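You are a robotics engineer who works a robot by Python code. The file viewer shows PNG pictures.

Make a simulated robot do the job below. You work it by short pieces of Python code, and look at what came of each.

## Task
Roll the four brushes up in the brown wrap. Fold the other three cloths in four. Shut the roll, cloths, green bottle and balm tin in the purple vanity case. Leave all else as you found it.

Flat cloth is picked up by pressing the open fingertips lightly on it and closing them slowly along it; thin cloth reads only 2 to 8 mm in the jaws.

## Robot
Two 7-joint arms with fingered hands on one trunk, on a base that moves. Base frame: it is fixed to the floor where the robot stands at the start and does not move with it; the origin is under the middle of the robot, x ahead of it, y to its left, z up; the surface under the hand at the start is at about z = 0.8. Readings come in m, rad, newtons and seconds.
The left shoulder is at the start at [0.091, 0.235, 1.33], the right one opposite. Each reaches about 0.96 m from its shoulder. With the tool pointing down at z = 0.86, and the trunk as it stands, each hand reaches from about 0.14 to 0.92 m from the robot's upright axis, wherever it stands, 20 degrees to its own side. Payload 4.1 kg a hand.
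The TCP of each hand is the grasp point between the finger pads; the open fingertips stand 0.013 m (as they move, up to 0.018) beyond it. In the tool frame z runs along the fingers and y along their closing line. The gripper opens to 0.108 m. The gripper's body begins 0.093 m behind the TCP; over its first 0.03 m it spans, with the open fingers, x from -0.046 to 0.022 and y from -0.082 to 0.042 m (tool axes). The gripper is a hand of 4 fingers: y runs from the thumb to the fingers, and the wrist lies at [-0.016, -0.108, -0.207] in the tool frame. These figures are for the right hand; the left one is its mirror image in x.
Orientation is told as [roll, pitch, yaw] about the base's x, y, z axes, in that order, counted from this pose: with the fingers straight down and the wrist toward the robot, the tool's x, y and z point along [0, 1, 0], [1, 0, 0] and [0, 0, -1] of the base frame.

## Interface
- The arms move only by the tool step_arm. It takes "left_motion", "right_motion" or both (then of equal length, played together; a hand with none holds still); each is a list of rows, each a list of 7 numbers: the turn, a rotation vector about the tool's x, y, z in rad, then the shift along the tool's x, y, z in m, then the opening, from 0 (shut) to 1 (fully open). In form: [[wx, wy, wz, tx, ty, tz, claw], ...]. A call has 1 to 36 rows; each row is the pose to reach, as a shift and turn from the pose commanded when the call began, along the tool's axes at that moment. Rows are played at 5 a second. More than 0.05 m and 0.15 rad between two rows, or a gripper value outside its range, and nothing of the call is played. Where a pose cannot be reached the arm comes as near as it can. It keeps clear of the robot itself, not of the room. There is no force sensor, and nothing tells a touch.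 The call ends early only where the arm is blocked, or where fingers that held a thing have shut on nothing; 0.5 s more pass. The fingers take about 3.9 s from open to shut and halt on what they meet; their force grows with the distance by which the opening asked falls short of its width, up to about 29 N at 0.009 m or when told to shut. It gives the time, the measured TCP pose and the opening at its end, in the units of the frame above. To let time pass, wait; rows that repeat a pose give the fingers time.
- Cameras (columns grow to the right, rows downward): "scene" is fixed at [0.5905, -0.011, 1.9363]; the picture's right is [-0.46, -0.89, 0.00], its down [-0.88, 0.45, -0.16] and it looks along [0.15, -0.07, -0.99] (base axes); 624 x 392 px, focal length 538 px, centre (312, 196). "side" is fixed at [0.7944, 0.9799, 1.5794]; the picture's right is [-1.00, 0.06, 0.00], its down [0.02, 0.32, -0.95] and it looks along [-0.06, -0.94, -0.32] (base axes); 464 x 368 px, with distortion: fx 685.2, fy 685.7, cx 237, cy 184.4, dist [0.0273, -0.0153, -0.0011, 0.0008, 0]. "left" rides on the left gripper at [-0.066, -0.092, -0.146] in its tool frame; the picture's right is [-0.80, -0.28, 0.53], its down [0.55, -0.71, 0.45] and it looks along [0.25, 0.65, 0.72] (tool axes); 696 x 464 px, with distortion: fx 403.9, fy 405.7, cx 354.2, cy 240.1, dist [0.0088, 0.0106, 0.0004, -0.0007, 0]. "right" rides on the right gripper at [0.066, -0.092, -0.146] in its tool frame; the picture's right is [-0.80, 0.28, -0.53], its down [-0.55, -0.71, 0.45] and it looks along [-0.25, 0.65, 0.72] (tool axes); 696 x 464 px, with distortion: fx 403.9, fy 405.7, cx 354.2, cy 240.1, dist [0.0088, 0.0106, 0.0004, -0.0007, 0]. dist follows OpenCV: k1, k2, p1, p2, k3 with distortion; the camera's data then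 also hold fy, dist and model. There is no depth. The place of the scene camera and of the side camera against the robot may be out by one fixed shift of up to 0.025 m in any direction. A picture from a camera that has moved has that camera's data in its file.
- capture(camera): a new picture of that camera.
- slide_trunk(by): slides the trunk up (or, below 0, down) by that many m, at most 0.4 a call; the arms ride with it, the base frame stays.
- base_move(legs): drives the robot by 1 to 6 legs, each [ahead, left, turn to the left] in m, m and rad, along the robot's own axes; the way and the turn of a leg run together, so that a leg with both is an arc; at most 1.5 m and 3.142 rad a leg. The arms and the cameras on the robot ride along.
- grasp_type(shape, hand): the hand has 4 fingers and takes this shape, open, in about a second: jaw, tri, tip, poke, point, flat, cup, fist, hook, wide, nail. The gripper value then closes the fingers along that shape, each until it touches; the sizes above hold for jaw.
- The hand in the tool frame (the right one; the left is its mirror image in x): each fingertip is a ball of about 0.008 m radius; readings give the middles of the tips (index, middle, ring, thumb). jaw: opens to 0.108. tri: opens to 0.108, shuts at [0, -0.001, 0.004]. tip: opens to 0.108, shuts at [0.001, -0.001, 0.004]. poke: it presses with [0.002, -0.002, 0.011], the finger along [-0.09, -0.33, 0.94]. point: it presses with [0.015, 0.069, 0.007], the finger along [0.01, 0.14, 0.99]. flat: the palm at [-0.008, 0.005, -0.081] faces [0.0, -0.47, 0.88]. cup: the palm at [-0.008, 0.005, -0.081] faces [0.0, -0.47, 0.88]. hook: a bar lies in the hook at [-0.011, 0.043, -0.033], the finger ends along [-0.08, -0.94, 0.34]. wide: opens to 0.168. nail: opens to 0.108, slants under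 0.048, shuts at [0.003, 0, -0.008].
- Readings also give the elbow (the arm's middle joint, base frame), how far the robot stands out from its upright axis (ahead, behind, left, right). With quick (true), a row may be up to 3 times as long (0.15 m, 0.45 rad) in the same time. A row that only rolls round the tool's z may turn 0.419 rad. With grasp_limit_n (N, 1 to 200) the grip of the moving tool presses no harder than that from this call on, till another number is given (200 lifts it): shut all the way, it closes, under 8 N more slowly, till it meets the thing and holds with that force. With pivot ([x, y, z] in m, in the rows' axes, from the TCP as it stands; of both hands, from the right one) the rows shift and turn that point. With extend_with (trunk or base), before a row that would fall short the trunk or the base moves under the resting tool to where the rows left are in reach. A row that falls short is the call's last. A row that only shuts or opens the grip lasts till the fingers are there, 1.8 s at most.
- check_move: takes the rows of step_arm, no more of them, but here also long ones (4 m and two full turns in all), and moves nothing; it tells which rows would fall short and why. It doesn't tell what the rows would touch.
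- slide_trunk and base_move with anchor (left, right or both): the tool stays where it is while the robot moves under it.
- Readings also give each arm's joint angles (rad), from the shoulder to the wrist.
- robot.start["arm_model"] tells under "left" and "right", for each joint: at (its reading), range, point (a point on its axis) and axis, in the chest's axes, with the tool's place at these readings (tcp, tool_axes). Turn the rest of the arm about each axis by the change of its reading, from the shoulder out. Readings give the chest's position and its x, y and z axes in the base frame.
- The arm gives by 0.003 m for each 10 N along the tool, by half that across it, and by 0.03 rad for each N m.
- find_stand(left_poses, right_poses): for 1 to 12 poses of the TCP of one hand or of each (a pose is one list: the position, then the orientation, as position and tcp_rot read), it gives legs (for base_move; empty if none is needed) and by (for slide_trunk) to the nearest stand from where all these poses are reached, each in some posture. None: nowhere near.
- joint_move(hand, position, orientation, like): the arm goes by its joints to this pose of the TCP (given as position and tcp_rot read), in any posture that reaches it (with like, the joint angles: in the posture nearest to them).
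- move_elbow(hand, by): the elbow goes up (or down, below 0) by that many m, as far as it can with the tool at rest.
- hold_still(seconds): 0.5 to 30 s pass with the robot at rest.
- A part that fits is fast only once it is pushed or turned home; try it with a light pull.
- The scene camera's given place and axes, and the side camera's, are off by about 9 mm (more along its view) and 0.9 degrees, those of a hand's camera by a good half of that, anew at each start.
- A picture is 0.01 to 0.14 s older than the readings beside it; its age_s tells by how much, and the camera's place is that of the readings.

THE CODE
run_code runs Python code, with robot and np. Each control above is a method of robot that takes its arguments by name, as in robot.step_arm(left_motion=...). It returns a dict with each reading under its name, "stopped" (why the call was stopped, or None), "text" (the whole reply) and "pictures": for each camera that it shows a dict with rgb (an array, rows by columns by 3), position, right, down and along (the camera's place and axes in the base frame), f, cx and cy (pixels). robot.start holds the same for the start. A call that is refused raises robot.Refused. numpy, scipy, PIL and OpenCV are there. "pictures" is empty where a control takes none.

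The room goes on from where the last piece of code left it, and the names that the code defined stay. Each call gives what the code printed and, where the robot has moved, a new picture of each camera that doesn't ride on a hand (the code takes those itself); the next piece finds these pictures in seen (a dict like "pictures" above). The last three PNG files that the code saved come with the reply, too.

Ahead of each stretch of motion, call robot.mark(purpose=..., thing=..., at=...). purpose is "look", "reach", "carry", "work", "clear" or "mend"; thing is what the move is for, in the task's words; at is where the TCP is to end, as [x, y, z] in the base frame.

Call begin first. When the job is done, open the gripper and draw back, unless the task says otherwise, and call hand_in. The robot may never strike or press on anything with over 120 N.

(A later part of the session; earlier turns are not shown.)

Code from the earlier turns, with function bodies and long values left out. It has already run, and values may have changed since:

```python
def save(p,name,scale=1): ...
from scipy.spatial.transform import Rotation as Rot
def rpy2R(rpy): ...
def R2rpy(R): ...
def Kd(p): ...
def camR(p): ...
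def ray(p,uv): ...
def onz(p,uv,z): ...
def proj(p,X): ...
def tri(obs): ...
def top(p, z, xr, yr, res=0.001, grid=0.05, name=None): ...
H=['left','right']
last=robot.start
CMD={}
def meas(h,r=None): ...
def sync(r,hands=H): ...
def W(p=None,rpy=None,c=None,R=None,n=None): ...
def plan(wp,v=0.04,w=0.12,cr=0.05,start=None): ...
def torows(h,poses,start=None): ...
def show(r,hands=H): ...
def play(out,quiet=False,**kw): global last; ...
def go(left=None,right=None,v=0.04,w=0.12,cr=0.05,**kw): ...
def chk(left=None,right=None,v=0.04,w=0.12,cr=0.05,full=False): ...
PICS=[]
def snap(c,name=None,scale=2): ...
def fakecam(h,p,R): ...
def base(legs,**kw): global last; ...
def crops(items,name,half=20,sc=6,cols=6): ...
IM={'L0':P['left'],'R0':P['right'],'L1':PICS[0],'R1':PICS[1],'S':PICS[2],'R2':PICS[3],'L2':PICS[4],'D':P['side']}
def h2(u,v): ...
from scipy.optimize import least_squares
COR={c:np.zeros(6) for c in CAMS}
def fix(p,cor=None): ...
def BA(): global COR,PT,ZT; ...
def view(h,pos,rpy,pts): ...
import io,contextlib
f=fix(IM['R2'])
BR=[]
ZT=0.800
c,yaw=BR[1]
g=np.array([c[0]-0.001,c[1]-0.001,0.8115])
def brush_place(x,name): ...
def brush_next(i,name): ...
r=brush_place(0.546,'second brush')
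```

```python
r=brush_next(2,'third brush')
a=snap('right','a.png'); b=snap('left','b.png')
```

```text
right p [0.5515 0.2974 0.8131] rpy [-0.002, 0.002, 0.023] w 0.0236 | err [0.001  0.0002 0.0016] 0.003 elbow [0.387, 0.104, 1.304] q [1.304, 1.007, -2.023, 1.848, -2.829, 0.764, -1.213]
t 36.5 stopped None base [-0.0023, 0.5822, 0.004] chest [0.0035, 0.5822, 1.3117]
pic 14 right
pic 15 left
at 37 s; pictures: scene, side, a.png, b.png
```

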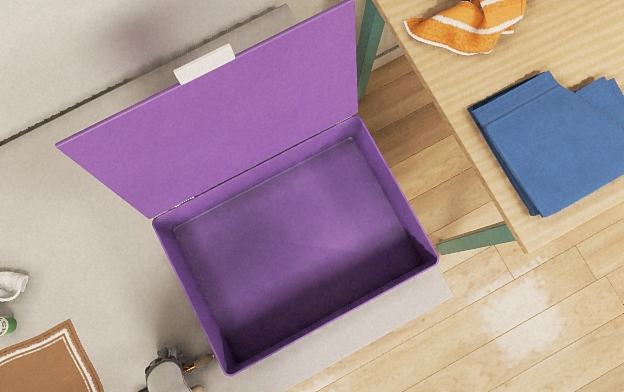

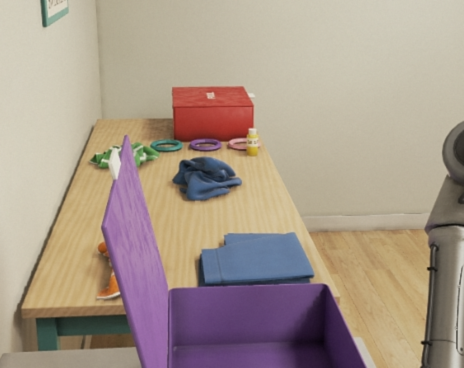

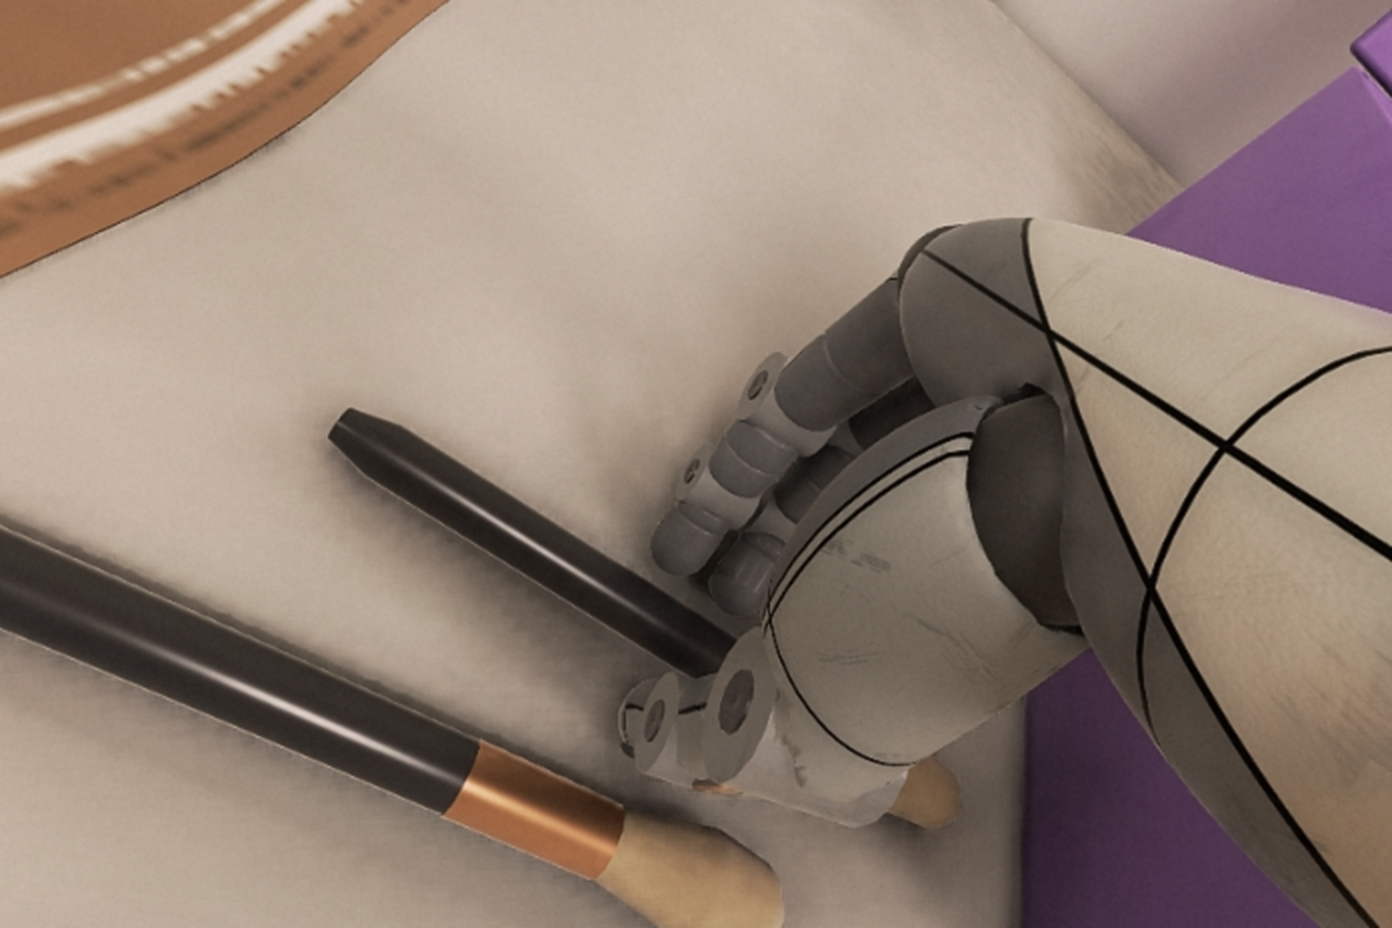

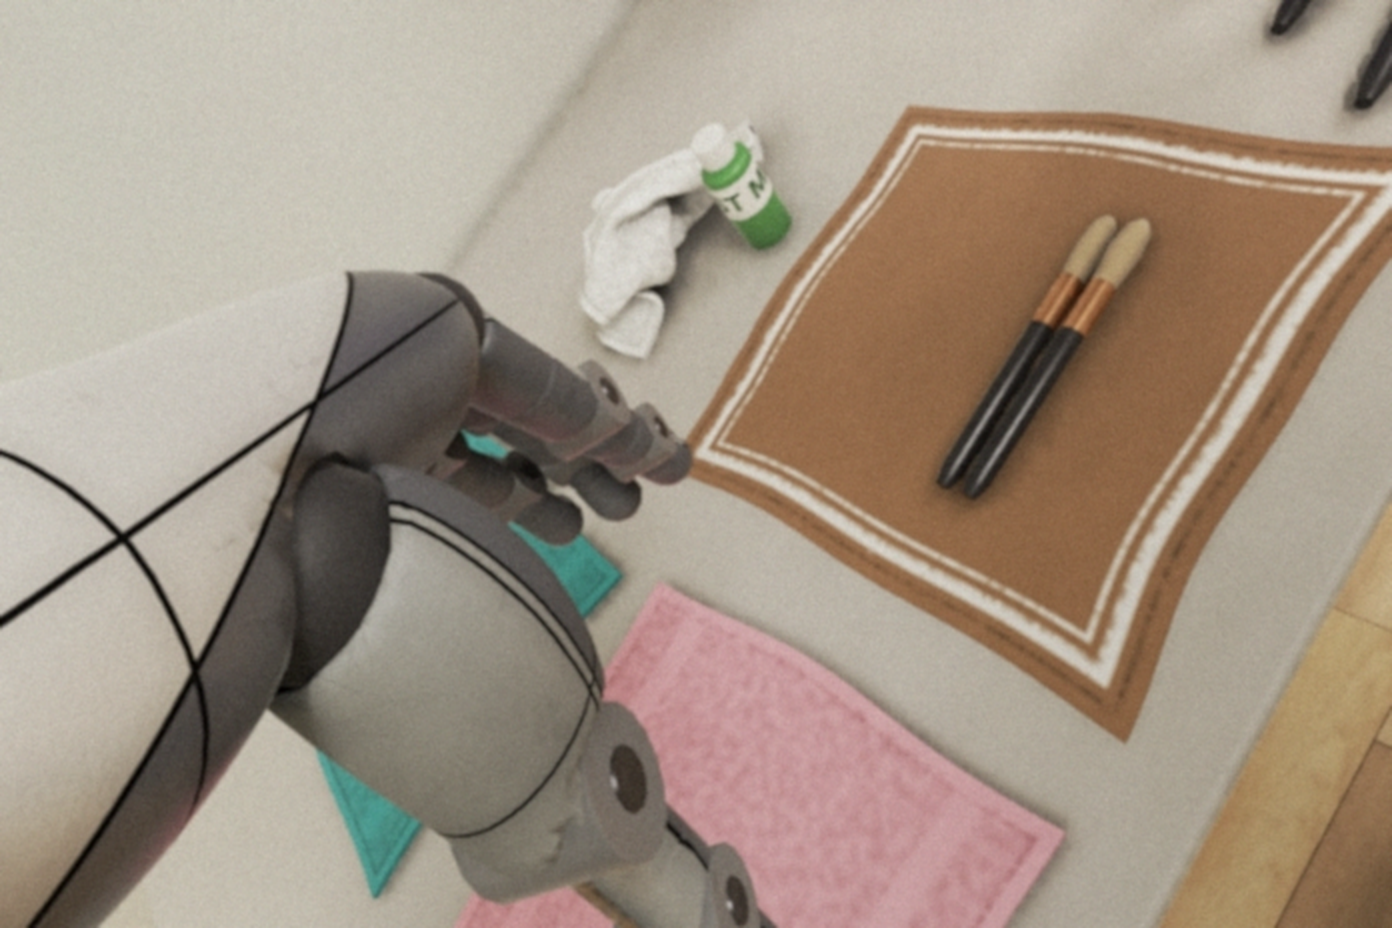

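```python
p=CMD['right'][0]; x=0.530
r=chk(right=[W(p+[0,0,0.02],n=3),W([(p[0]+x)/2,0.46,0.865],[0,-0.2,0]),W([x,0.594,0.845],[0,-0.4,0]),W([x,0.594,0.822],n=3)])
if 'every row' in r['text']:
    r=brush_place(0.530,'third brush')
    if not r['stopped']:
        r=brush_next(3,'fourth brush')
a=snap('right','a.png',1); b=snap('left','b.png')
```

```text
15 rows: every row is in reach
right fingertips at the last pose, as now bent (base frame): [[0.552, 0.604, 0.825], [0.551, 0.585, 0.825], [0.55, 0.568, 0.829], [0.513, 0.594, 0.811]]
width 0.0156
right p [0.5312 0.5954 0.8213] rpy [-0.003, -0.396, 0.0] w 0.0137 | err [ 0.0012  0.0014 -0.0007] 0.005 elbow [0.459, 0.402, 1.236] q [1.403, 0.166, -2.084, 1.74, -2.859, 1.555, -0.726]
t 42.0 stopped None base [-0.0023, 0.5822, 0.005] chest [0.0039, 0.5841, 1.3156]
right p [0.5118 0.4242 0.8652] rpy [-0.009, -0.134, 0.052] w 0.0243 | err [0.0112 0.0822 0.0537] 0.139 elbow [0.471, 0.392, 1.379] q [1.768, 0.276, -2.559, 2.093, -2.862, 1.161, -0.253]
t 46.6 stopped None base [-0.0023, 0.5821, 0.004] chest [0.0042, 0.5821, 1.3148]
pic 16 right
pic 17 left
at 47 s; pictures: scene, side, a.png, b.png
```

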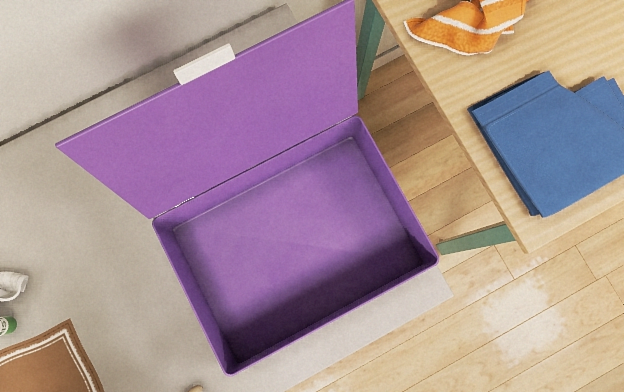

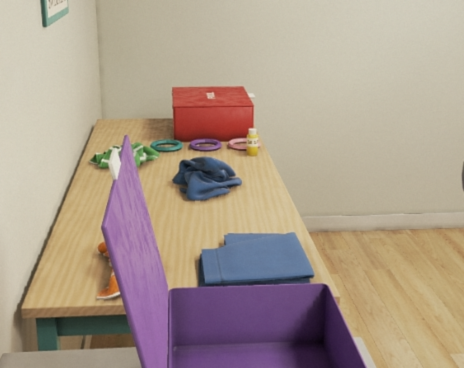

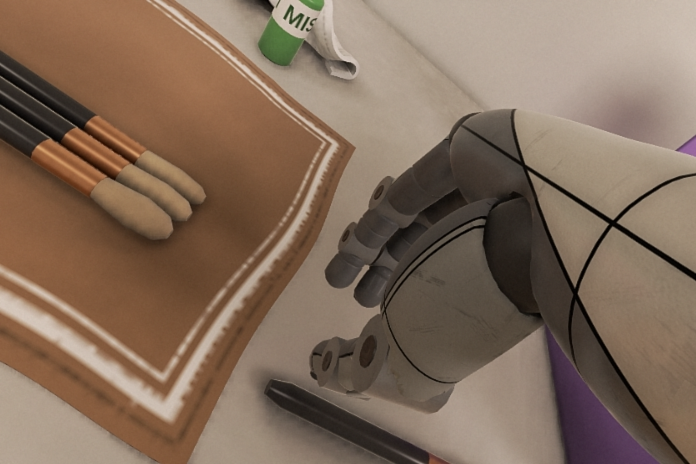

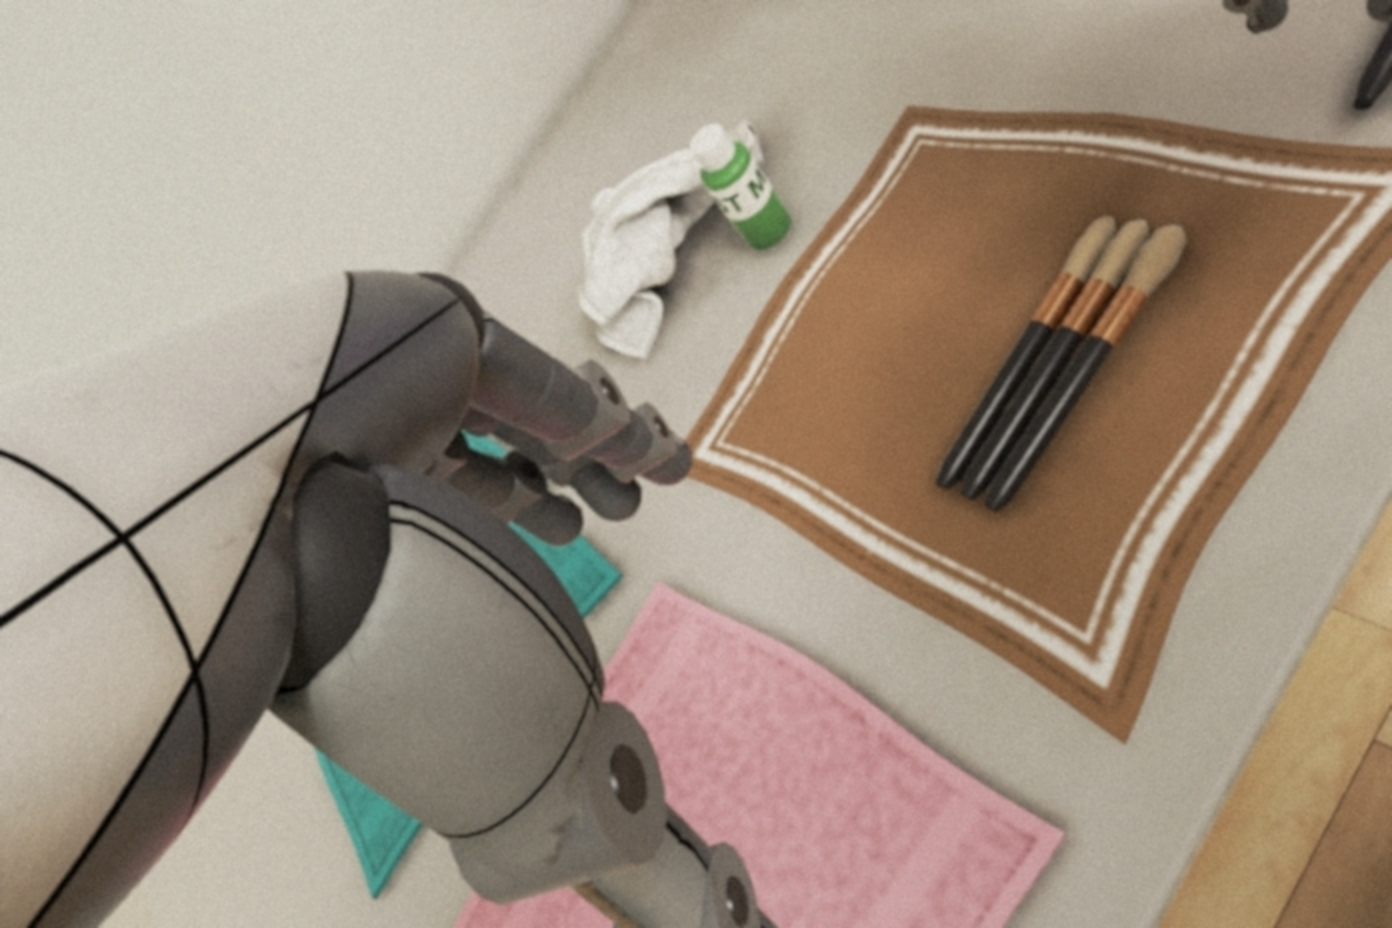

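```python
print(last['text'])
AM=robot.start['arm_model']
def chest(r=None):
    r=r or last
    return np.array(r['chest position']),np.array(r['chest axes']).T
def fk(h,q,ch=None,all=False):
    m=AM[h]; cp,cR=ch or chest()
    R=np.eye(3); t=np.zeros(3); pts=[]
    for i in range(7):
        a=np.array(m['axis'][i]); a/=np.linalg.norm(a); o=np.array(m['point'][i])
        pts.append(cp+cR@(R@o+t))
        Ri=Rot.from_rotvec(a*(q[i]-m['at'][i])).as_matrix()
        t=R@(o-Ri@o)+t; R=R@Ri
    p=cp+cR@(R@np.array(m['tcp'])+t); Rt=cR@R@np.array(m['tool_axes']).T
    return (p,Rt,np.array(pts)) if all else (p,Rt)
def ik(h,p,R,q0,ch=None,wt=0.003):
    lo,hi=np.array(AM[h]['range']).T; q0=np.clip(q0,lo+1e-3,hi-1e-3)
    def f(q):
        a,B=fk(h,q,ch); return np.r_[a-p,0.3*Rot.from_matrix(B@R.T).as_rotvec(),wt*(q-q0)]
    s=least_squares(f,q0,bounds=(lo,hi)); return s.x,np.linalg.norm(s.fun[:6])
for h in H:
    p,R,pts=fk(h,last[h+'_joint angles'],all=True); print(p,R2rpy(R),pts[3],last[h+'_position'],last[h+'_elbow'])
c,yaw=BR[3]
for q0 in ([0.8,1.0,-1.2,1.8,0.5,-0.8,1.0],[0.6,0.9,-0.8,1.8,0.9,-0.9,0.6],[0.7,0.9,-1.0,1.8,-2.4,0.9,-2.2]):
    q,e=ik('right',np.array([0.5,0.342,0.87]),rpy2R([0,0,yaw]),np.array(q0)); print(q,e,fk('right',q,all=True)[2][[3,5]])
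    q,e=ik('right',np.array([0.513,0.594,0.822]),rpy2R([0,-0.4,0]),q); print('   ',q,e,fk('right',q,all=True)[2][[3,5]])
```

```text
time: 46.6
left_position: [0.4807, 0.8004, 1.03]
left_tcp_rot: [-0.003, 0.052, -0.501]
left_width: 0.1075
left_shape: jaw
left_fingertips: [[-0.0091, 0.0612, 0.0038], [0.0102, 0.061, 0.0044], [0.0276, 0.0617, 0.0006], [0.0067, -0.0612, 0.002]]
left_joint angles: [0.976, 1.395, -1.393, 2.517, 0.621, -0.955, 1.138]
left_elbow: [0.256, 1.163, 1.316]
right_position: [0.5118, 0.4242, 0.8652]
right_tcp_rot: [-0.009, -0.134, 0.052]
right_width: 0.0243
right_shape: jaw
right_fingertips: [[0.009, 0.0188, 0.0048], [-0.0082, 0.0195, 0.0039], [-0.0287, 0.0211, 0.0009], [-0.001, -0.0215, 0.0026]]
right_joint angles: [1.768, 0.276, -2.559, 2.093, -2.862, 1.161, -0.253]
right_elbow: [0.471, 0.392, 1.379]
right hand out of reach, approached as far as the arm can: row 8 (row 8: joint 3, 5 at its end (1 is at the shoulder); short by 0.046 m and 0.07 rad)
right joints allow a turn about the tool's z of: [6.283, 0.0]
trunk travel left (down, up): [-0.822, 0.118]
robot x, y, heading: [-0.0023, 0.5821, 0.004]
stands out: [0.57, 0.29, 0.65, 0.31]
chest position: [0.0042, 0.5821, 1.3148]
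chest axes: [[1.0, 0.0042, -0.0039], [-0.0042, 1.0, -0.0001], [0.0039, 0.0002, 1.0]]
[0.4765 0.8006 1.0323] [-0.0022  0.0487 -0.5   ] [0.2556 1.1639 1.3161] [0.4807, 0.8004, 1.03] [0.256, 1.163, 1.316]
[0.5078 0.4241 0.8673] [-0.01   -0.1371  0.0515] [0.471  0.3929 1.3792] [0.5118, 0.4242, 0.8652] [0.471, 0.392, 1.379]
[ 0.4361  1.0643 -1.1735  2.1965  0.1325 -1.1281  1.3719] 4.505985011643681e-05 [[0.2167 0.0337 1.1376]
 [0.3937 0.3161 1.0769]]
    [ 0.4651  0.3592 -1.4174  1.726  -0.5558 -1.4223  1.6524] 5.806526626447934e-05 [[0.2566 0.2521 0.9891]
 [0.3328 0.5776 0.9705]]
[ 0.1701  0.835  -0.7837  2.1901  0.1579 -1.2452  0.9977] 6.1026305644436045e-05 [[0.1544 0.0776 1.0505]
 [0.3937 0.3161 1.0769]]
    [ 0.2507  0.2549 -1.1693  1.6952 -0.7029 -1.2681  1.4176] 7.257104205418031e-05 [[0.1821 0.28   0.9524]
 [0.3328 0.5776 0.9705]]
[ 0.5539  1.1035 -0.9515  2.0744 -2.6491  1.0827 -2.0305] 3.3304147269596215e-05 [[0.2477 0.0303 1.1729]
 [0.3937 0.3163 1.0769]]
    [ 1.3951  0.1554 -2.0886  1.7689 -2.8623  1.5938 -0.71  ] 0.00022029479743561234 [[0.4574 0.4052 1.2308]
 [0.3328 0.5779 0.9705]]
at 47 s; pictures: none, as the robot has not moved
```

```python
sync(last,['right'])
def play(out,quiet=False,**kw):
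    global last
    n=len(next(iter(out.values()))); k=int(np.ceil(n/36)); sz=int(np.ceil(n/k))
    for i in range(0,n,sz):
        args={h+'_motion':torows(h,out[h][i:i+sz]) for h in out}
        r=robot.step_arm(**args,**kw); last=r
        for h in out: CMD[h]=out[h][i:i+sz][-1]
        odd=[l for l in r['text'].split('\n') if not any(l.startswith(s) for s in ('time','left_','right_','trunk','robot x','stands','chest'))]
        if odd: print('NOTE',odd)
        if r['stopped'] or 'out of reach' in r['text']:
            show(r,list(out)); sync(r,list(out)); raise RuntimeError('stopped: %s'%r['stopped'])
    if not quiet: show(r,list(out))
    return r
qn=np.array(last['right_joint angles'])
for zs,tgt in ((0.865,[0.5,0.37,0.90]),(0.865,[0.5,0.37,0.95]),(0.865,[0.5,0.342,0.93])):
    q1,e=ik('right',np.array(tgt),rpy2R([0,0,yaw]),np.array([0.44,1.06,-1.17,2.2,0.13,-1.13,1.37]))
    print(tgt,q1,e)
    for s in np.linspace(0,1,9):
        p,R,pts=fk('right',qn+(q1-qn)*s,all=True); print('   ',p.round(3),R[:,2].round(2),'wrist',pts[5].round(2))
```

```text
[0.5, 0.37, 0.9] [ 0.4952  1.0278 -1.1735  2.2696  0.176  -1.2526  1.3757] 9.836464315189179e-06
    [0.508 0.424 0.867] [ 0.14 -0.   -0.99] wrist [0.37 0.4  1.06]
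    [0.347 0.454 0.818] [-0.31  0.28 -0.91] wrist [0.32 0.43 1.05]
    [0.223 0.54  0.849] [-0.42  0.68 -0.6 ] wrist [0.28 0.46 1.06]
    [0.19  0.64  0.931] [-0.14  0.94 -0.31] wrist [0.27 0.48 1.08]
    [0.254 0.703 1.014] [ 0.3   0.92 -0.23] wrist [0.29 0.49 1.11]
    [0.371 0.696 1.052] [ 0.63  0.67 -0.39] wrist [0.32 0.48 1.12]
    [0.478 0.62  1.03 ] [ 0.65  0.35 -0.68] wrist [0.35 0.45 1.13]
    [0.528 0.5   0.968] [ 0.39  0.1  -0.92] wrist [0.38 0.4  1.12]
    [0.5  0.37 0.9 ] [ 0. -0. -1.] wrist [0.39 0.34 1.11]
[0.5, 0.37, 0.95] [ 0.5634  1.0804 -1.1372  2.3763  0.2807 -1.3324  1.379 ] 1.8904627551406874e-05
    [0.508 0.424 0.867] [ 0.14 -0.   -0.99] wrist [0.37 0.4  1.06]
    [0.343 0.455 0.823] [-0.32  0.29 -0.9 ] wrist [0.32 0.43 1.05]
    [0.218 0.544 0.863] [-0.43  0.7  -0.58] wrist [0.28 0.46 1.07]
    [0.19  0.644 0.956] [-0.13  0.95 -0.27] wrist [0.27 0.48 1.1 ]
    [0.259 0.703 1.046] [ 0.33  0.92 -0.2 ] wrist [0.29 0.49 1.13]
    [0.379 0.691 1.089] [ 0.64  0.67 -0.38] wrist [0.32 0.47 1.15]
    [0.485 0.612 1.071] [ 0.65  0.34 -0.67] wrist [0.35 0.44 1.16]
    [0.53  0.494 1.012] [ 0.39  0.1  -0.91] wrist [0.38 0.4  1.16]
    [0.5  0.37 0.95] [ 0. -0. -1.] wrist [0.39 0.34 1.16]
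[0.5, 0.342, 0.93] [ 0.5065  1.1373 -1.1332  2.3333  0.2497 -1.2205  1.3668] 1.1667829933174773e-05
    [0.508 0.424 0.867] [ 0.14 -0.   -0.99] wrist [0.37 0.4  1.06]
    [0.347 0.451 0.821] [-0.31  0.29 -0.91] wrist [0.32 0.43 1.05]
    [0.226 0.537 0.855] [-0.41  0.69 -0.6 ] wrist [0.28 0.46 1.07]
    [0.198 0.634 0.941] [-0.12  0.94 -0.31] wrist [0.28 0.48 1.09]
    [0.265 0.691 1.025] [ 0.33  0.91 -0.24] wrist [0.29 0.48 1.12]
    [0.382 0.676 1.064] [ 0.63  0.65 -0.41] wrist [0.33 0.46 1.14]
    [0.486 0.594 1.046] [ 0.64  0.33 -0.69] wrist [0.36 0.43 1.15]
    [0.531 0.471 0.99 ] [ 0.38  0.09 -0.92] wrist [0.38 0.37 1.14]
    [0.5   0.342 0.93 ] [ 0. -0. -1.] wrist [0.39 0.32 1.14]
at 47 s; pictures: none, as the robot has not moved
```

```python
for t,o in (([0.53,0.43,0.92],[0,0,0.05]),([0.56,0.40,0.93],[0,0.05,0.05]),([0.54,0.40,0.92],[0,0.1,0.05])):
    chk(right=[W(t,o)])
```

```text
3 rows: every row is in reach
right fingertips at the last pose, as now bent (base frame): [[0.549, 0.441, 0.916], [0.55, 0.423, 0.916], [0.552, 0.404, 0.919], [0.509, 0.429, 0.917]]
4 rows: every row is in reach
right fingertips at the last pose, as now bent (base frame): [[0.579, 0.411, 0.925], [0.58, 0.393, 0.925], [0.582, 0.374, 0.928], [0.539, 0.399, 0.928]]
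4 rows: every row is in reach
right fingertips at the last pose, as now bent (base frame): [[0.559, 0.411, 0.914], [0.56, 0.393, 0.914], [0.562, 0.374, 0.917], [0.519, 0.399, 0.919]]
at 47 s; pictures: scene, side
```

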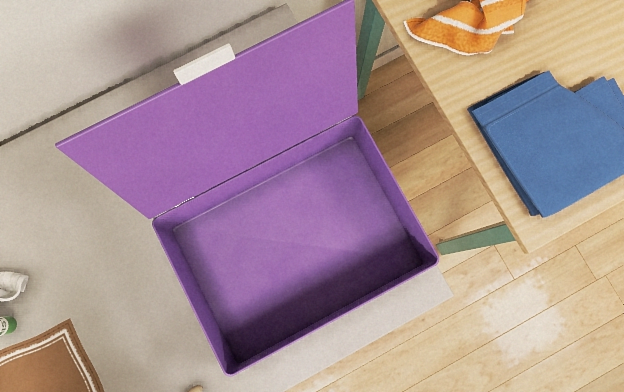

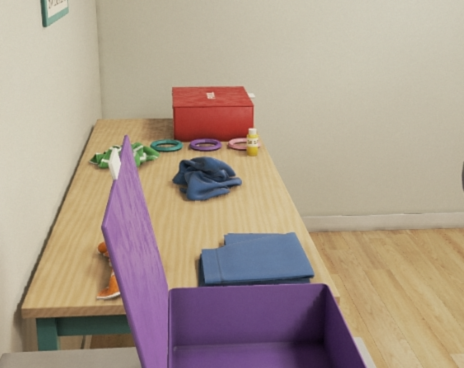

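```python
c,yaw=BR[3]; g=np.array([c[0]-0.001,c[1]-0.001,0.8115])
robot.mark(purpose='mend',thing='wrist at its limit on the way to the fourth brush',at=[0.5,0.342,0.91])
go(right=[W([0.56,0.40,0.93],[0,0.05,0.05])])
try:
    r=robot.joint_move(hand='right',position=[0.501,0.342,0.91],orientation=[0,0,float(yaw)],like=[0.5,1.12,-1.14,2.3,0.22,-1.2,1.37]); last=r; sync(r,['right']); show(r); print(r['text'])
except robot.Refused as e: print('refused',e)
```

```text
NOTE ["right joints allow a turn about the tool's z of: [6.283, -1.92]"]
right p [0.5596 0.401  0.9297] rpy [0.002, 0.049, 0.049] w 0.0243 | err [-0.0004  0.001  -0.0003] 0.002 elbow [0.449, 0.294, 1.468] q [1.915, 0.599, -2.47, 1.99, -2.621, 0.674, -0.71]
t 48.6 stopped None base [-0.0023, 0.5822, 0.005] chest [0.0041, 0.5833, 1.3144]
left p [0.4805 0.8012 1.0298] rpy [-0.003, 0.052, -0.499] w 0.1075 | err [ 0.0005  0.0012 -0.0002] 0.004 elbow [0.256, 1.163, 1.318] q [0.984, 1.398, -1.401, 2.515, 0.623, -0.948, 1.138]
right p [0.501  0.3414 0.9097] rpy [0.002, 0.0, 0.087] w 0.0243 | err [0. 0. 0.] 0.000 elbow [0.218, 0.026, 1.151] q [0.449, 1.103, -1.108, 2.3, 0.208, -1.206, 1.342]
t 53.2 stopped None base [-0.0023, 0.5822, 0.005] chest [0.003, 0.582, 1.314]
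time: 53.2
left_position: [0.4805, 0.8012, 1.0298]
left_tcp_rot: [-0.003, 0.052, -0.499]
left_width: 0.1075
left_shape: jaw
left_fingertips: [[-0.0091, 0.0612, 0.0038], [0.0102, 0.061, 0.0044], [0.0276, 0.0617, 0.0006], [0.0067, -0.0612, 0.002]]
left_joint angles: [0.984, 1.398, -1.401, 2.515, 0.623, -0.948, 1.138]
left_elbow: [0.256, 1.163, 1.318]
right_position: [0.501, 0.3414, 0.9097]
right_tcp_rot: [0.002, 0.0, 0.087]
right_width: 0.0243
right_shape: jaw
right_fingertips: [[0.009, 0.0188, 0.0048], [-0.0082, 0.0195, 0.0039], [-0.0287, 0.0211, 0.0009], [-0.001, -0.0215, 0.0026]]
right_joint angles: [0.449, 1.103, -1.108, 2.3, 0.208, -1.206, 1.342]
right_elbow: [0.218, 0.026, 1.151]
trunk travel left (down, up): [-0.822, 0.118]
robot x, y, heading: [-0.0023, 0.5822, 0.005]
stands out: [0.57, 0.29, 0.65, 0.63]
chest position: [0.003, 0.582, 1.314]
chest axes: [[1.0, 0.0044, -0.003], [-0.0044, 1.0, 0.0], [0.003, 0.0001, 1.0]]
at 53 s; pictures: scene, side
```

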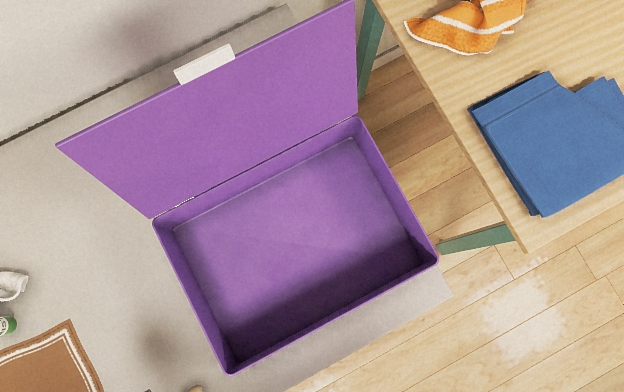

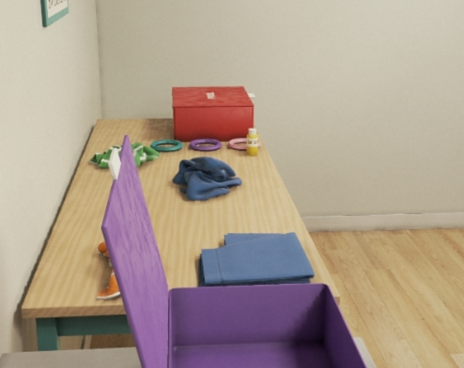

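```python
CMD['right']=(np.array([0.501,0.342,0.91]),rpy2R([0,0,yaw]),0.24)
def play(out,quiet=False,**kw):
    global last
    n=len(next(iter(out.values()))); k=int(np.ceil(n/36)); sz=int(np.ceil(n/k))
    for i in range(0,n,sz):
        args={h+'_motion':torows(h,out[h][i:i+sz]) for h in out}
        r=robot.step_arm(**args,**kw); last=r
        for h in out: CMD[h]=out[h][i:i+sz][-1]
        odd=[l for l in r['text'].split('\n') if 'joints allow' not in l and not any(l.startswith(s) for s in ('time','left_','right_','trunk','robot x','stands','chest'))]
        if odd: print('NOTE',odd)
        if r['stopped'] or 'out of reach' in r['text']:
            show(r,list(out)); sync(r,list(out)); raise RuntimeError('stopped: %s'%r['stopped'])
    if not quiet: show(r,list(out))
    return r
a=snap('right'); print(onz(fix(a),[(0,0)],0.8), proj(fix(a),[BR[3][0]]))
robot.mark(purpose='reach',thing='fourth brush',at=g.tolist())
go(right=[W(g+[0.001,0,0.025],c=0.26),W(g+[0.001,0,0],n=3)])
a=snap('right','a.png',1)
r=brush_place(0.512,'fourth brush')
b=snap('left','b.png')
```

```text
pic 18 right
[[0.6158 0.6254 0.8   ]] [[260.1857 365.4814]]
right p [0.5017 0.3418 0.813 ] rpy [0.002, 0.0, 0.089] w 0.0262 | err [ 0.0001 -0.0002  0.0015] 0.002 elbow [0.199, 0.05, 1.101] q [0.351, 0.977, -1.159, 2.054, 0.038, -1.04, 1.353]
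t 54.5 stopped None base [-0.0023, 0.5822, 0.005] chest [0.0027, 0.5822, 1.3147]
pic 19 right
width 0.0129
right p [0.512  0.5941 0.8221] rpy [-0.002, -0.396, 0.003] w 0.0125 | err [0.     0.0001 0.0001] 0.005 elbow [0.241, 0.254, 0.98] q [0.417, 0.346, -1.368, 1.735, -0.588, -1.403, 1.597]
t 60.7 stopped None base [-0.0023, 0.5822, 0.005] chest [0.003, 0.5835, 1.3142]
pic 20 left
at 61 s; pictures: scene, side, a.png, b.png
```

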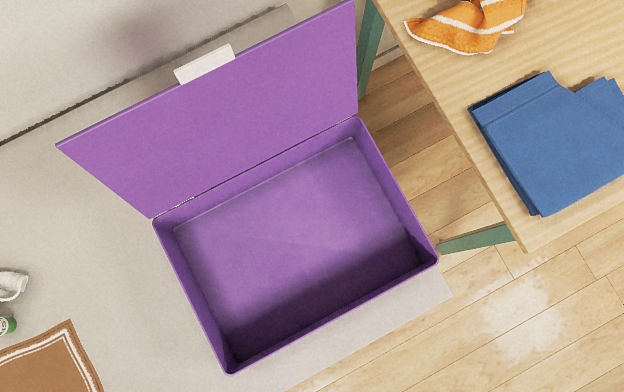

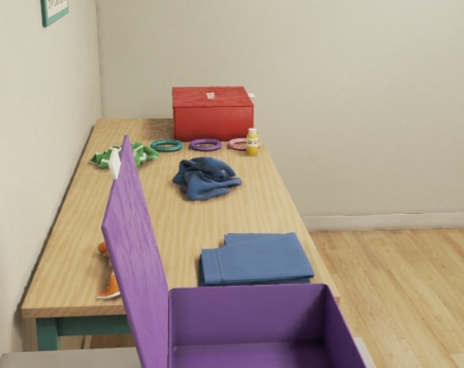

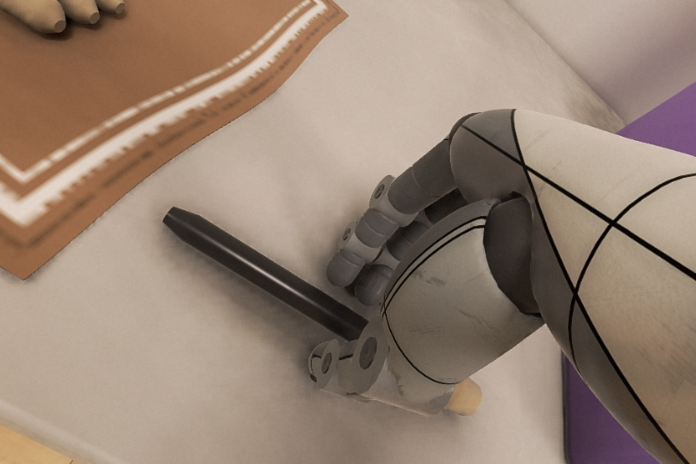

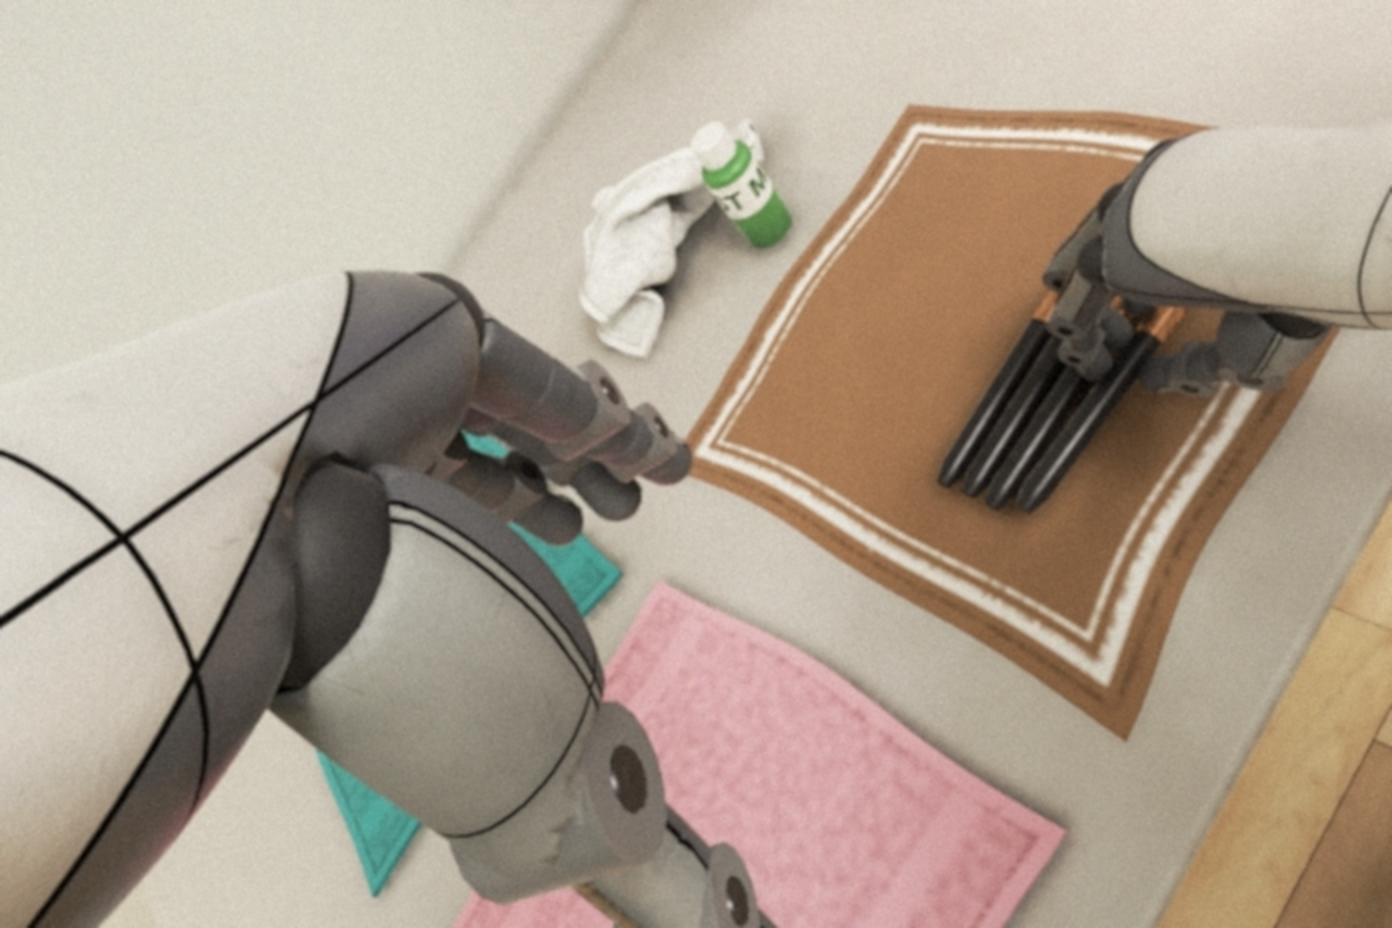

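```python
top(fix(PICS[17]),0.8015,(0.40,0.78),(0.40,0.80),name='a.png',grid=0.02,res=0.0004)
chk(left=[W([0.475,0.76,0.95],[-0.04,0,-0.25],c=0.6),W([0.47,0.708,0.84],[-0.08,-0.05,0],c=0.26)],
    right=[W([0.506,0.585,0.855],c=0.26),W([0.476,0.485,0.84],[0.08,-0.05,0])])
```

```text
17 rows: every row is in reach
left fingertips at the last pose, as now bent (base frame): [[0.531, 0.7, 0.84], [0.531, 0.719, 0.838], [0.532, 0.737, 0.841], [0.409, 0.716, 0.834]]
right fingertips at the last pose, as now bent (base frame): [[0.49, 0.493, 0.836], [0.49, 0.476, 0.836], [0.489, 0.457, 0.837], [0.464, 0.486, 0.838]]
at 61 s; pictures: scene, side, a.png
```

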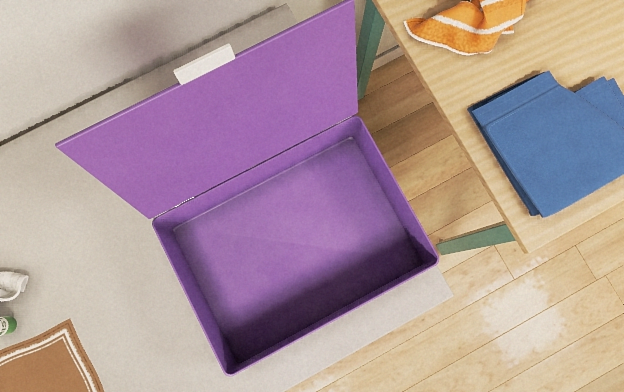

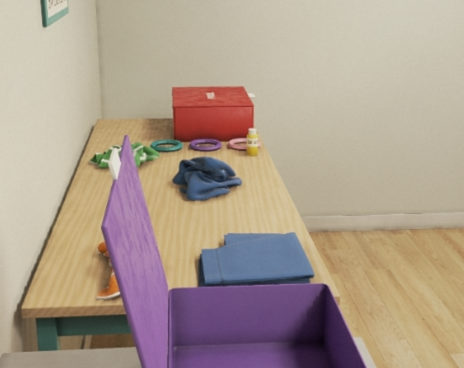

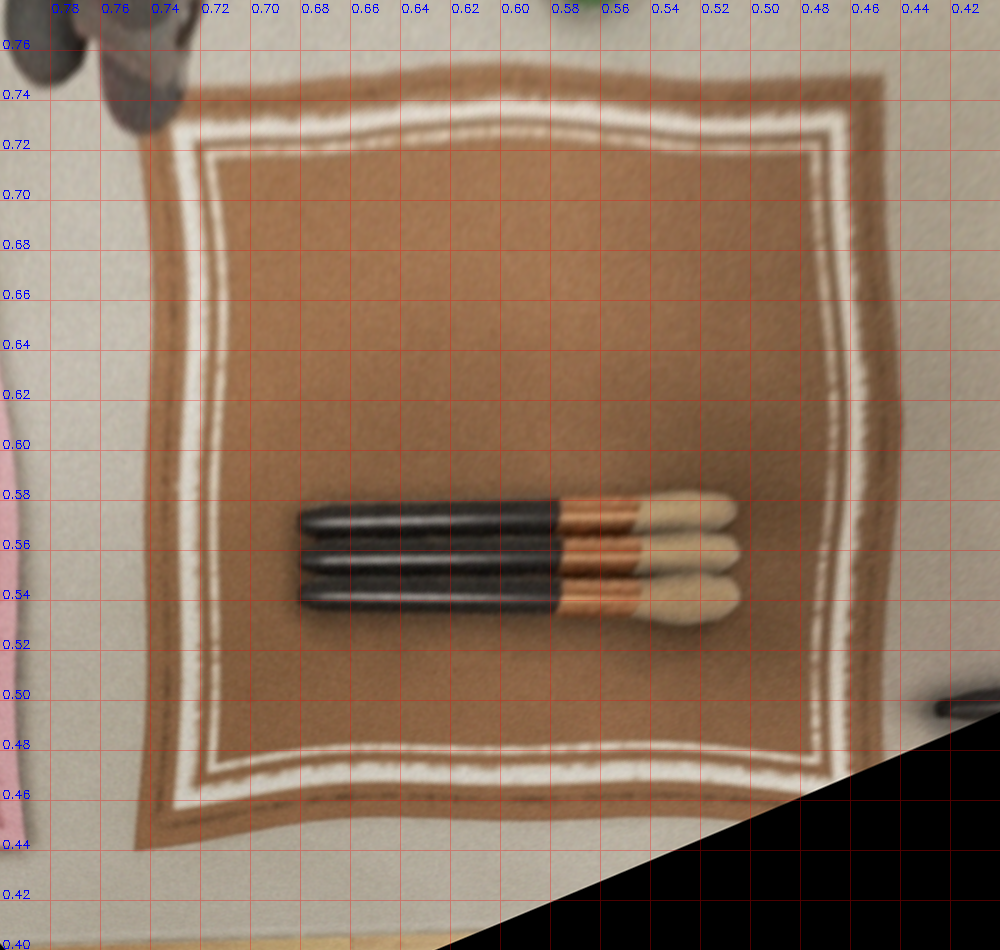

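```python
robot.mark(purpose='clear',thing='fourth brush',at=[0.506,0.585,0.855])
go(right=[W(c=0.25)],quiet=True)
robot.mark(purpose='reach',thing='near edge of the brown wrap',at=[0.476,0.49,0.812])
r=go(left=[W([0.478,0.775,0.97],[-0.02,0.02,-0.33],c=0.68),W([0.475,0.72,0.875],[-0.06,-0.03,-0.08],c=0.35),W([0.474,0.70,0.835],[-0.08,-0.05,0],c=0.26)],
    right=[W([0.507,0.588,0.85]),W([0.482,0.505,0.86],[0.06,-0.12,0]),W([0.476,0.49,0.835],[0.08,-0.05,0],c=0.26)])
print(r['left_fingertips'],r['right_fingertips'])
a=snap('right','a.png'); b=snap('left','b.png')
```

```text
left p [0.4739 0.7011 0.8345] rpy [-0.084, -0.051, 0.0] w 0.0266 | err [-0.0001  0.0011 -0.0005] 0.004 elbow [0.27, 1.058, 1.083] q [0.565, 0.801, -1.466, 2.131, -0.091, -1.323, 1.716]
right p [0.4762 0.4894 0.8352] rpy [0.084, -0.049, -0.004] w 0.0266 | err [ 0.0002 -0.0006  0.0002] 0.006 elbow [0.217, 0.149, 1.016] q [0.351, 0.634, -1.197, 2.096, -0.133, -1.381, 1.438]
t 67.6 stopped None base [-0.0023, 0.5822, 0.005] chest [0.0028, 0.5822, 1.3146]
[[-0.0077, 0.0215, 0.0046], [0.0096, 0.0219, 0.0049], [0.0271, 0.0221, -0.0003], [0.0008, -0.0214, 0.0024]] [[0.0081, 0.0213, 0.0051], [-0.009, 0.0224, 0.0038], [-0.0277, 0.0218, -0.0006], [-0.0009, -0.0221, 0.0031]]
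pic 21 right
pic 22 left
at 68 s; pictures: scene, side, a.png, b.png
```

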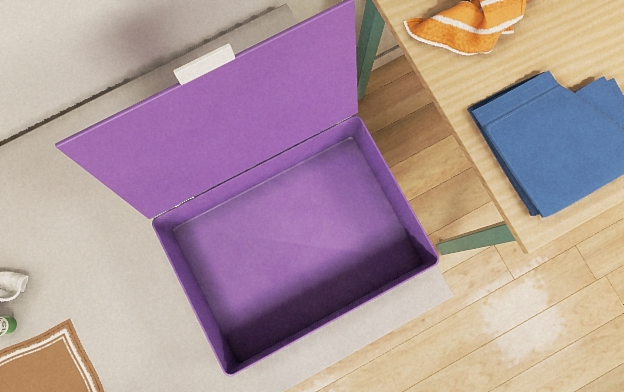

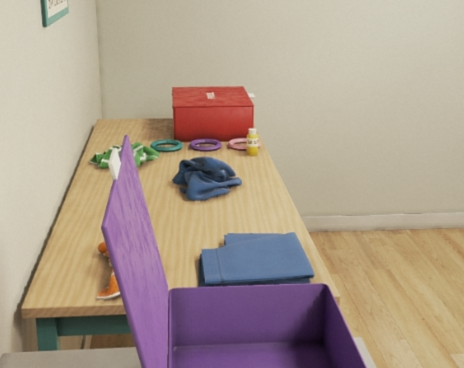

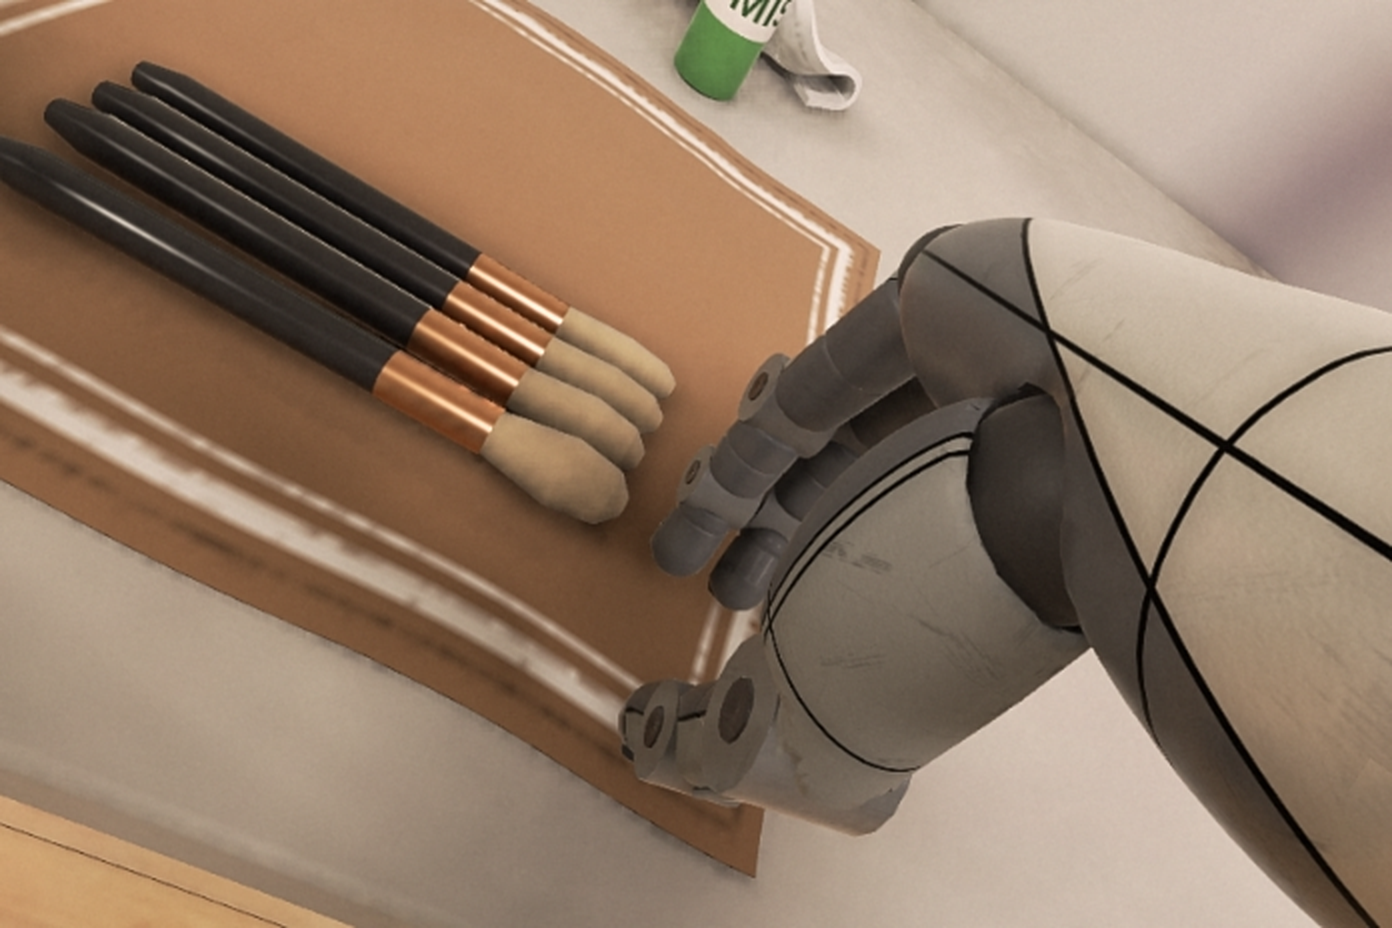

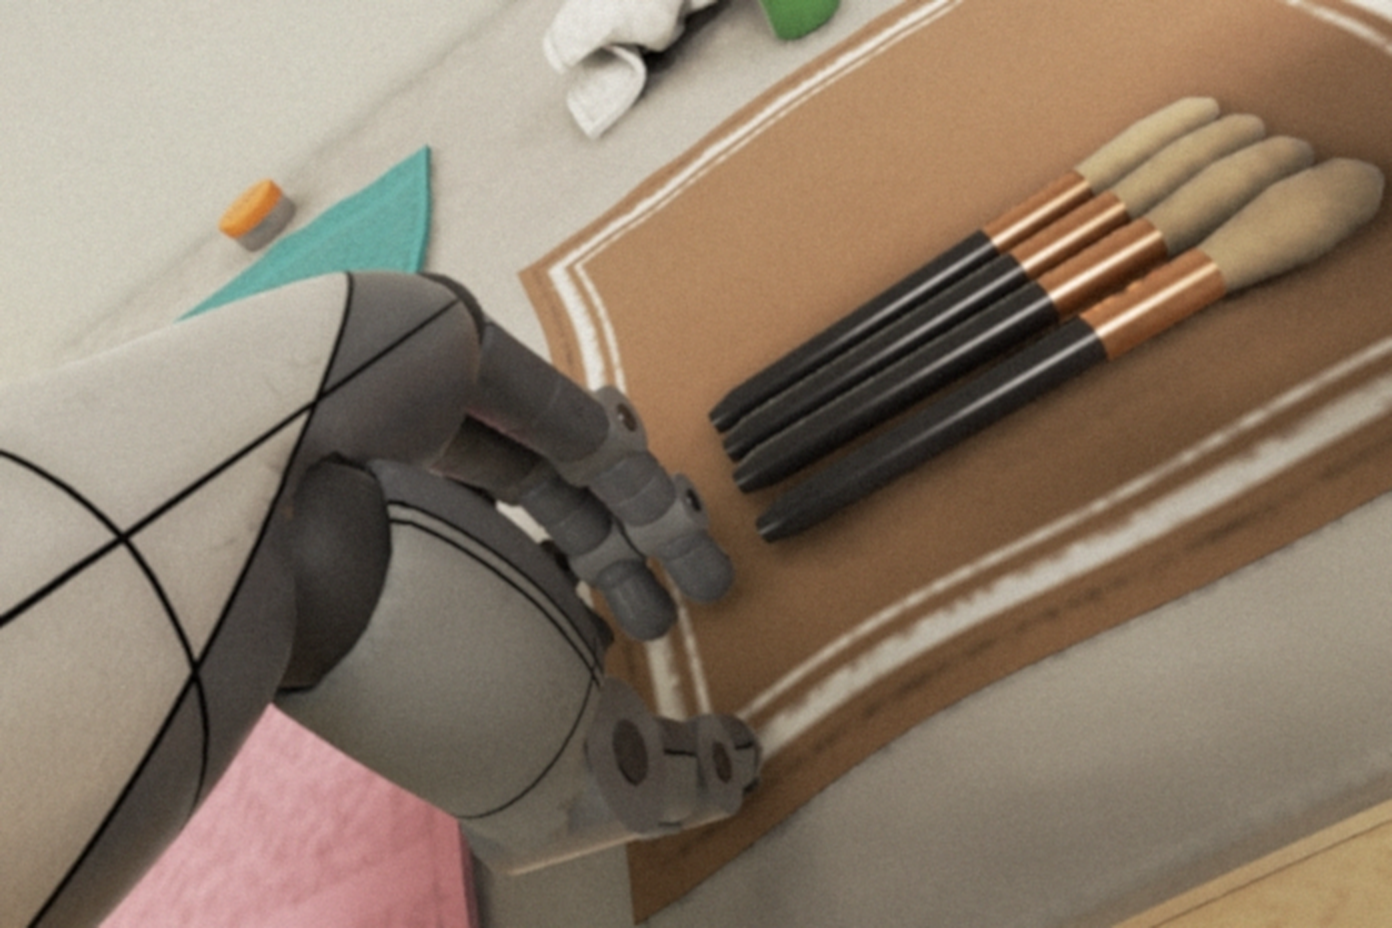

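```python
print(onz(fix(PICS[21]),[h2(755,877),h2(600,795),h2(400,675)],0.801), onz(fix(PICS[22]),[h2(637,924),h2(760,830),h2(930,715)],0.801))
r=go(left=[W([0.475,0.70,0.8115])],right=[W([0.477,0.49,0.8115])],v=0.012)
robot.mark(purpose='work',thing='pinch the near edge of the brown wrap',at=[0.484,0.49,0.8115])
r=go(left=[W([0.483,0.70,0.8115],c=0.0)],right=[W([0.485,0.49,0.8115],c=0.0)],cr=0.035,grasp_limit_n=20)
print(r['left_fingertips'],r['right_fingertips'])
a=snap('right','a.png'); b=snap('left','b.png')
```

```text
[[0.4471 0.444  0.801 ]
 [0.4481 0.4872 0.801 ]
 [0.4523 0.5398 0.801 ]] [[0.4391 0.7457 0.801 ]
 [0.446  0.7095 0.801 ]
 [0.4523 0.6622 0.801 ]]
left p [0.4747 0.7007 0.8142] rpy [-0.084, -0.051, -0.002] w 0.0277 | err [-0.0003  0.0007  0.0027] 0.005 elbow [0.264, 1.053, 1.075] q [0.545, 0.782, -1.468, 2.068, -0.115, -1.276, 1.721]
right p [0.4762 0.49   0.8136] rpy [0.084, -0.049, -0.002] w 0.0274 | err [-0.0008  0.      0.0021] 0.004 elbow [0.213, 0.151, 1.013] q [0.342, 0.625, -1.216, 2.033, -0.155, -1.323, 1.461]
t 68.9 stopped None base [-0.0023, 0.5822, 0.005] chest [0.0012, 0.5821, 1.3152]
left p [0.4841 0.7007 0.8135] rpy [-0.084, -0.052, 0.0] w 0.0 | err [0.0011 0.0007 0.002 ] 0.004 elbow [0.267, 1.052, 1.076] q [0.552, 0.778, -1.459, 2.051, -0.105, -1.264, 1.716]
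right p [0.4848 0.4903 0.8122] rpy [0.084, -0.049, -0.002] w 0.0023 | err [-0.0002  0.0003  0.0007] 0.004 elbow [0.217, 0.153, 1.013] q [0.351, 0.62, -1.208, 2.016, -0.145, -1.312, 1.456]
t 72.8 stopped None base [-0.0023, 0.5822, 0.005] chest [0.0026, 0.582, 1.3149]
[[-0.0029, 0.0076, 0.0064], [0.0096, 0.0004, 0.0037], [0.0274, 0.0004, -0.0001], [-0.0023, -0.0021, 0.0043]] [[0.0087, 0.0088, 0.0037], [-0.0096, 0.0028, 0.0008], [-0.0278, 0.0027, 0.0004], [0.0037, 0.0017, -0.0008]]
pic 23 right
pic 24 left
at 73 s; pictures: scene, side, a.png, b.png
```

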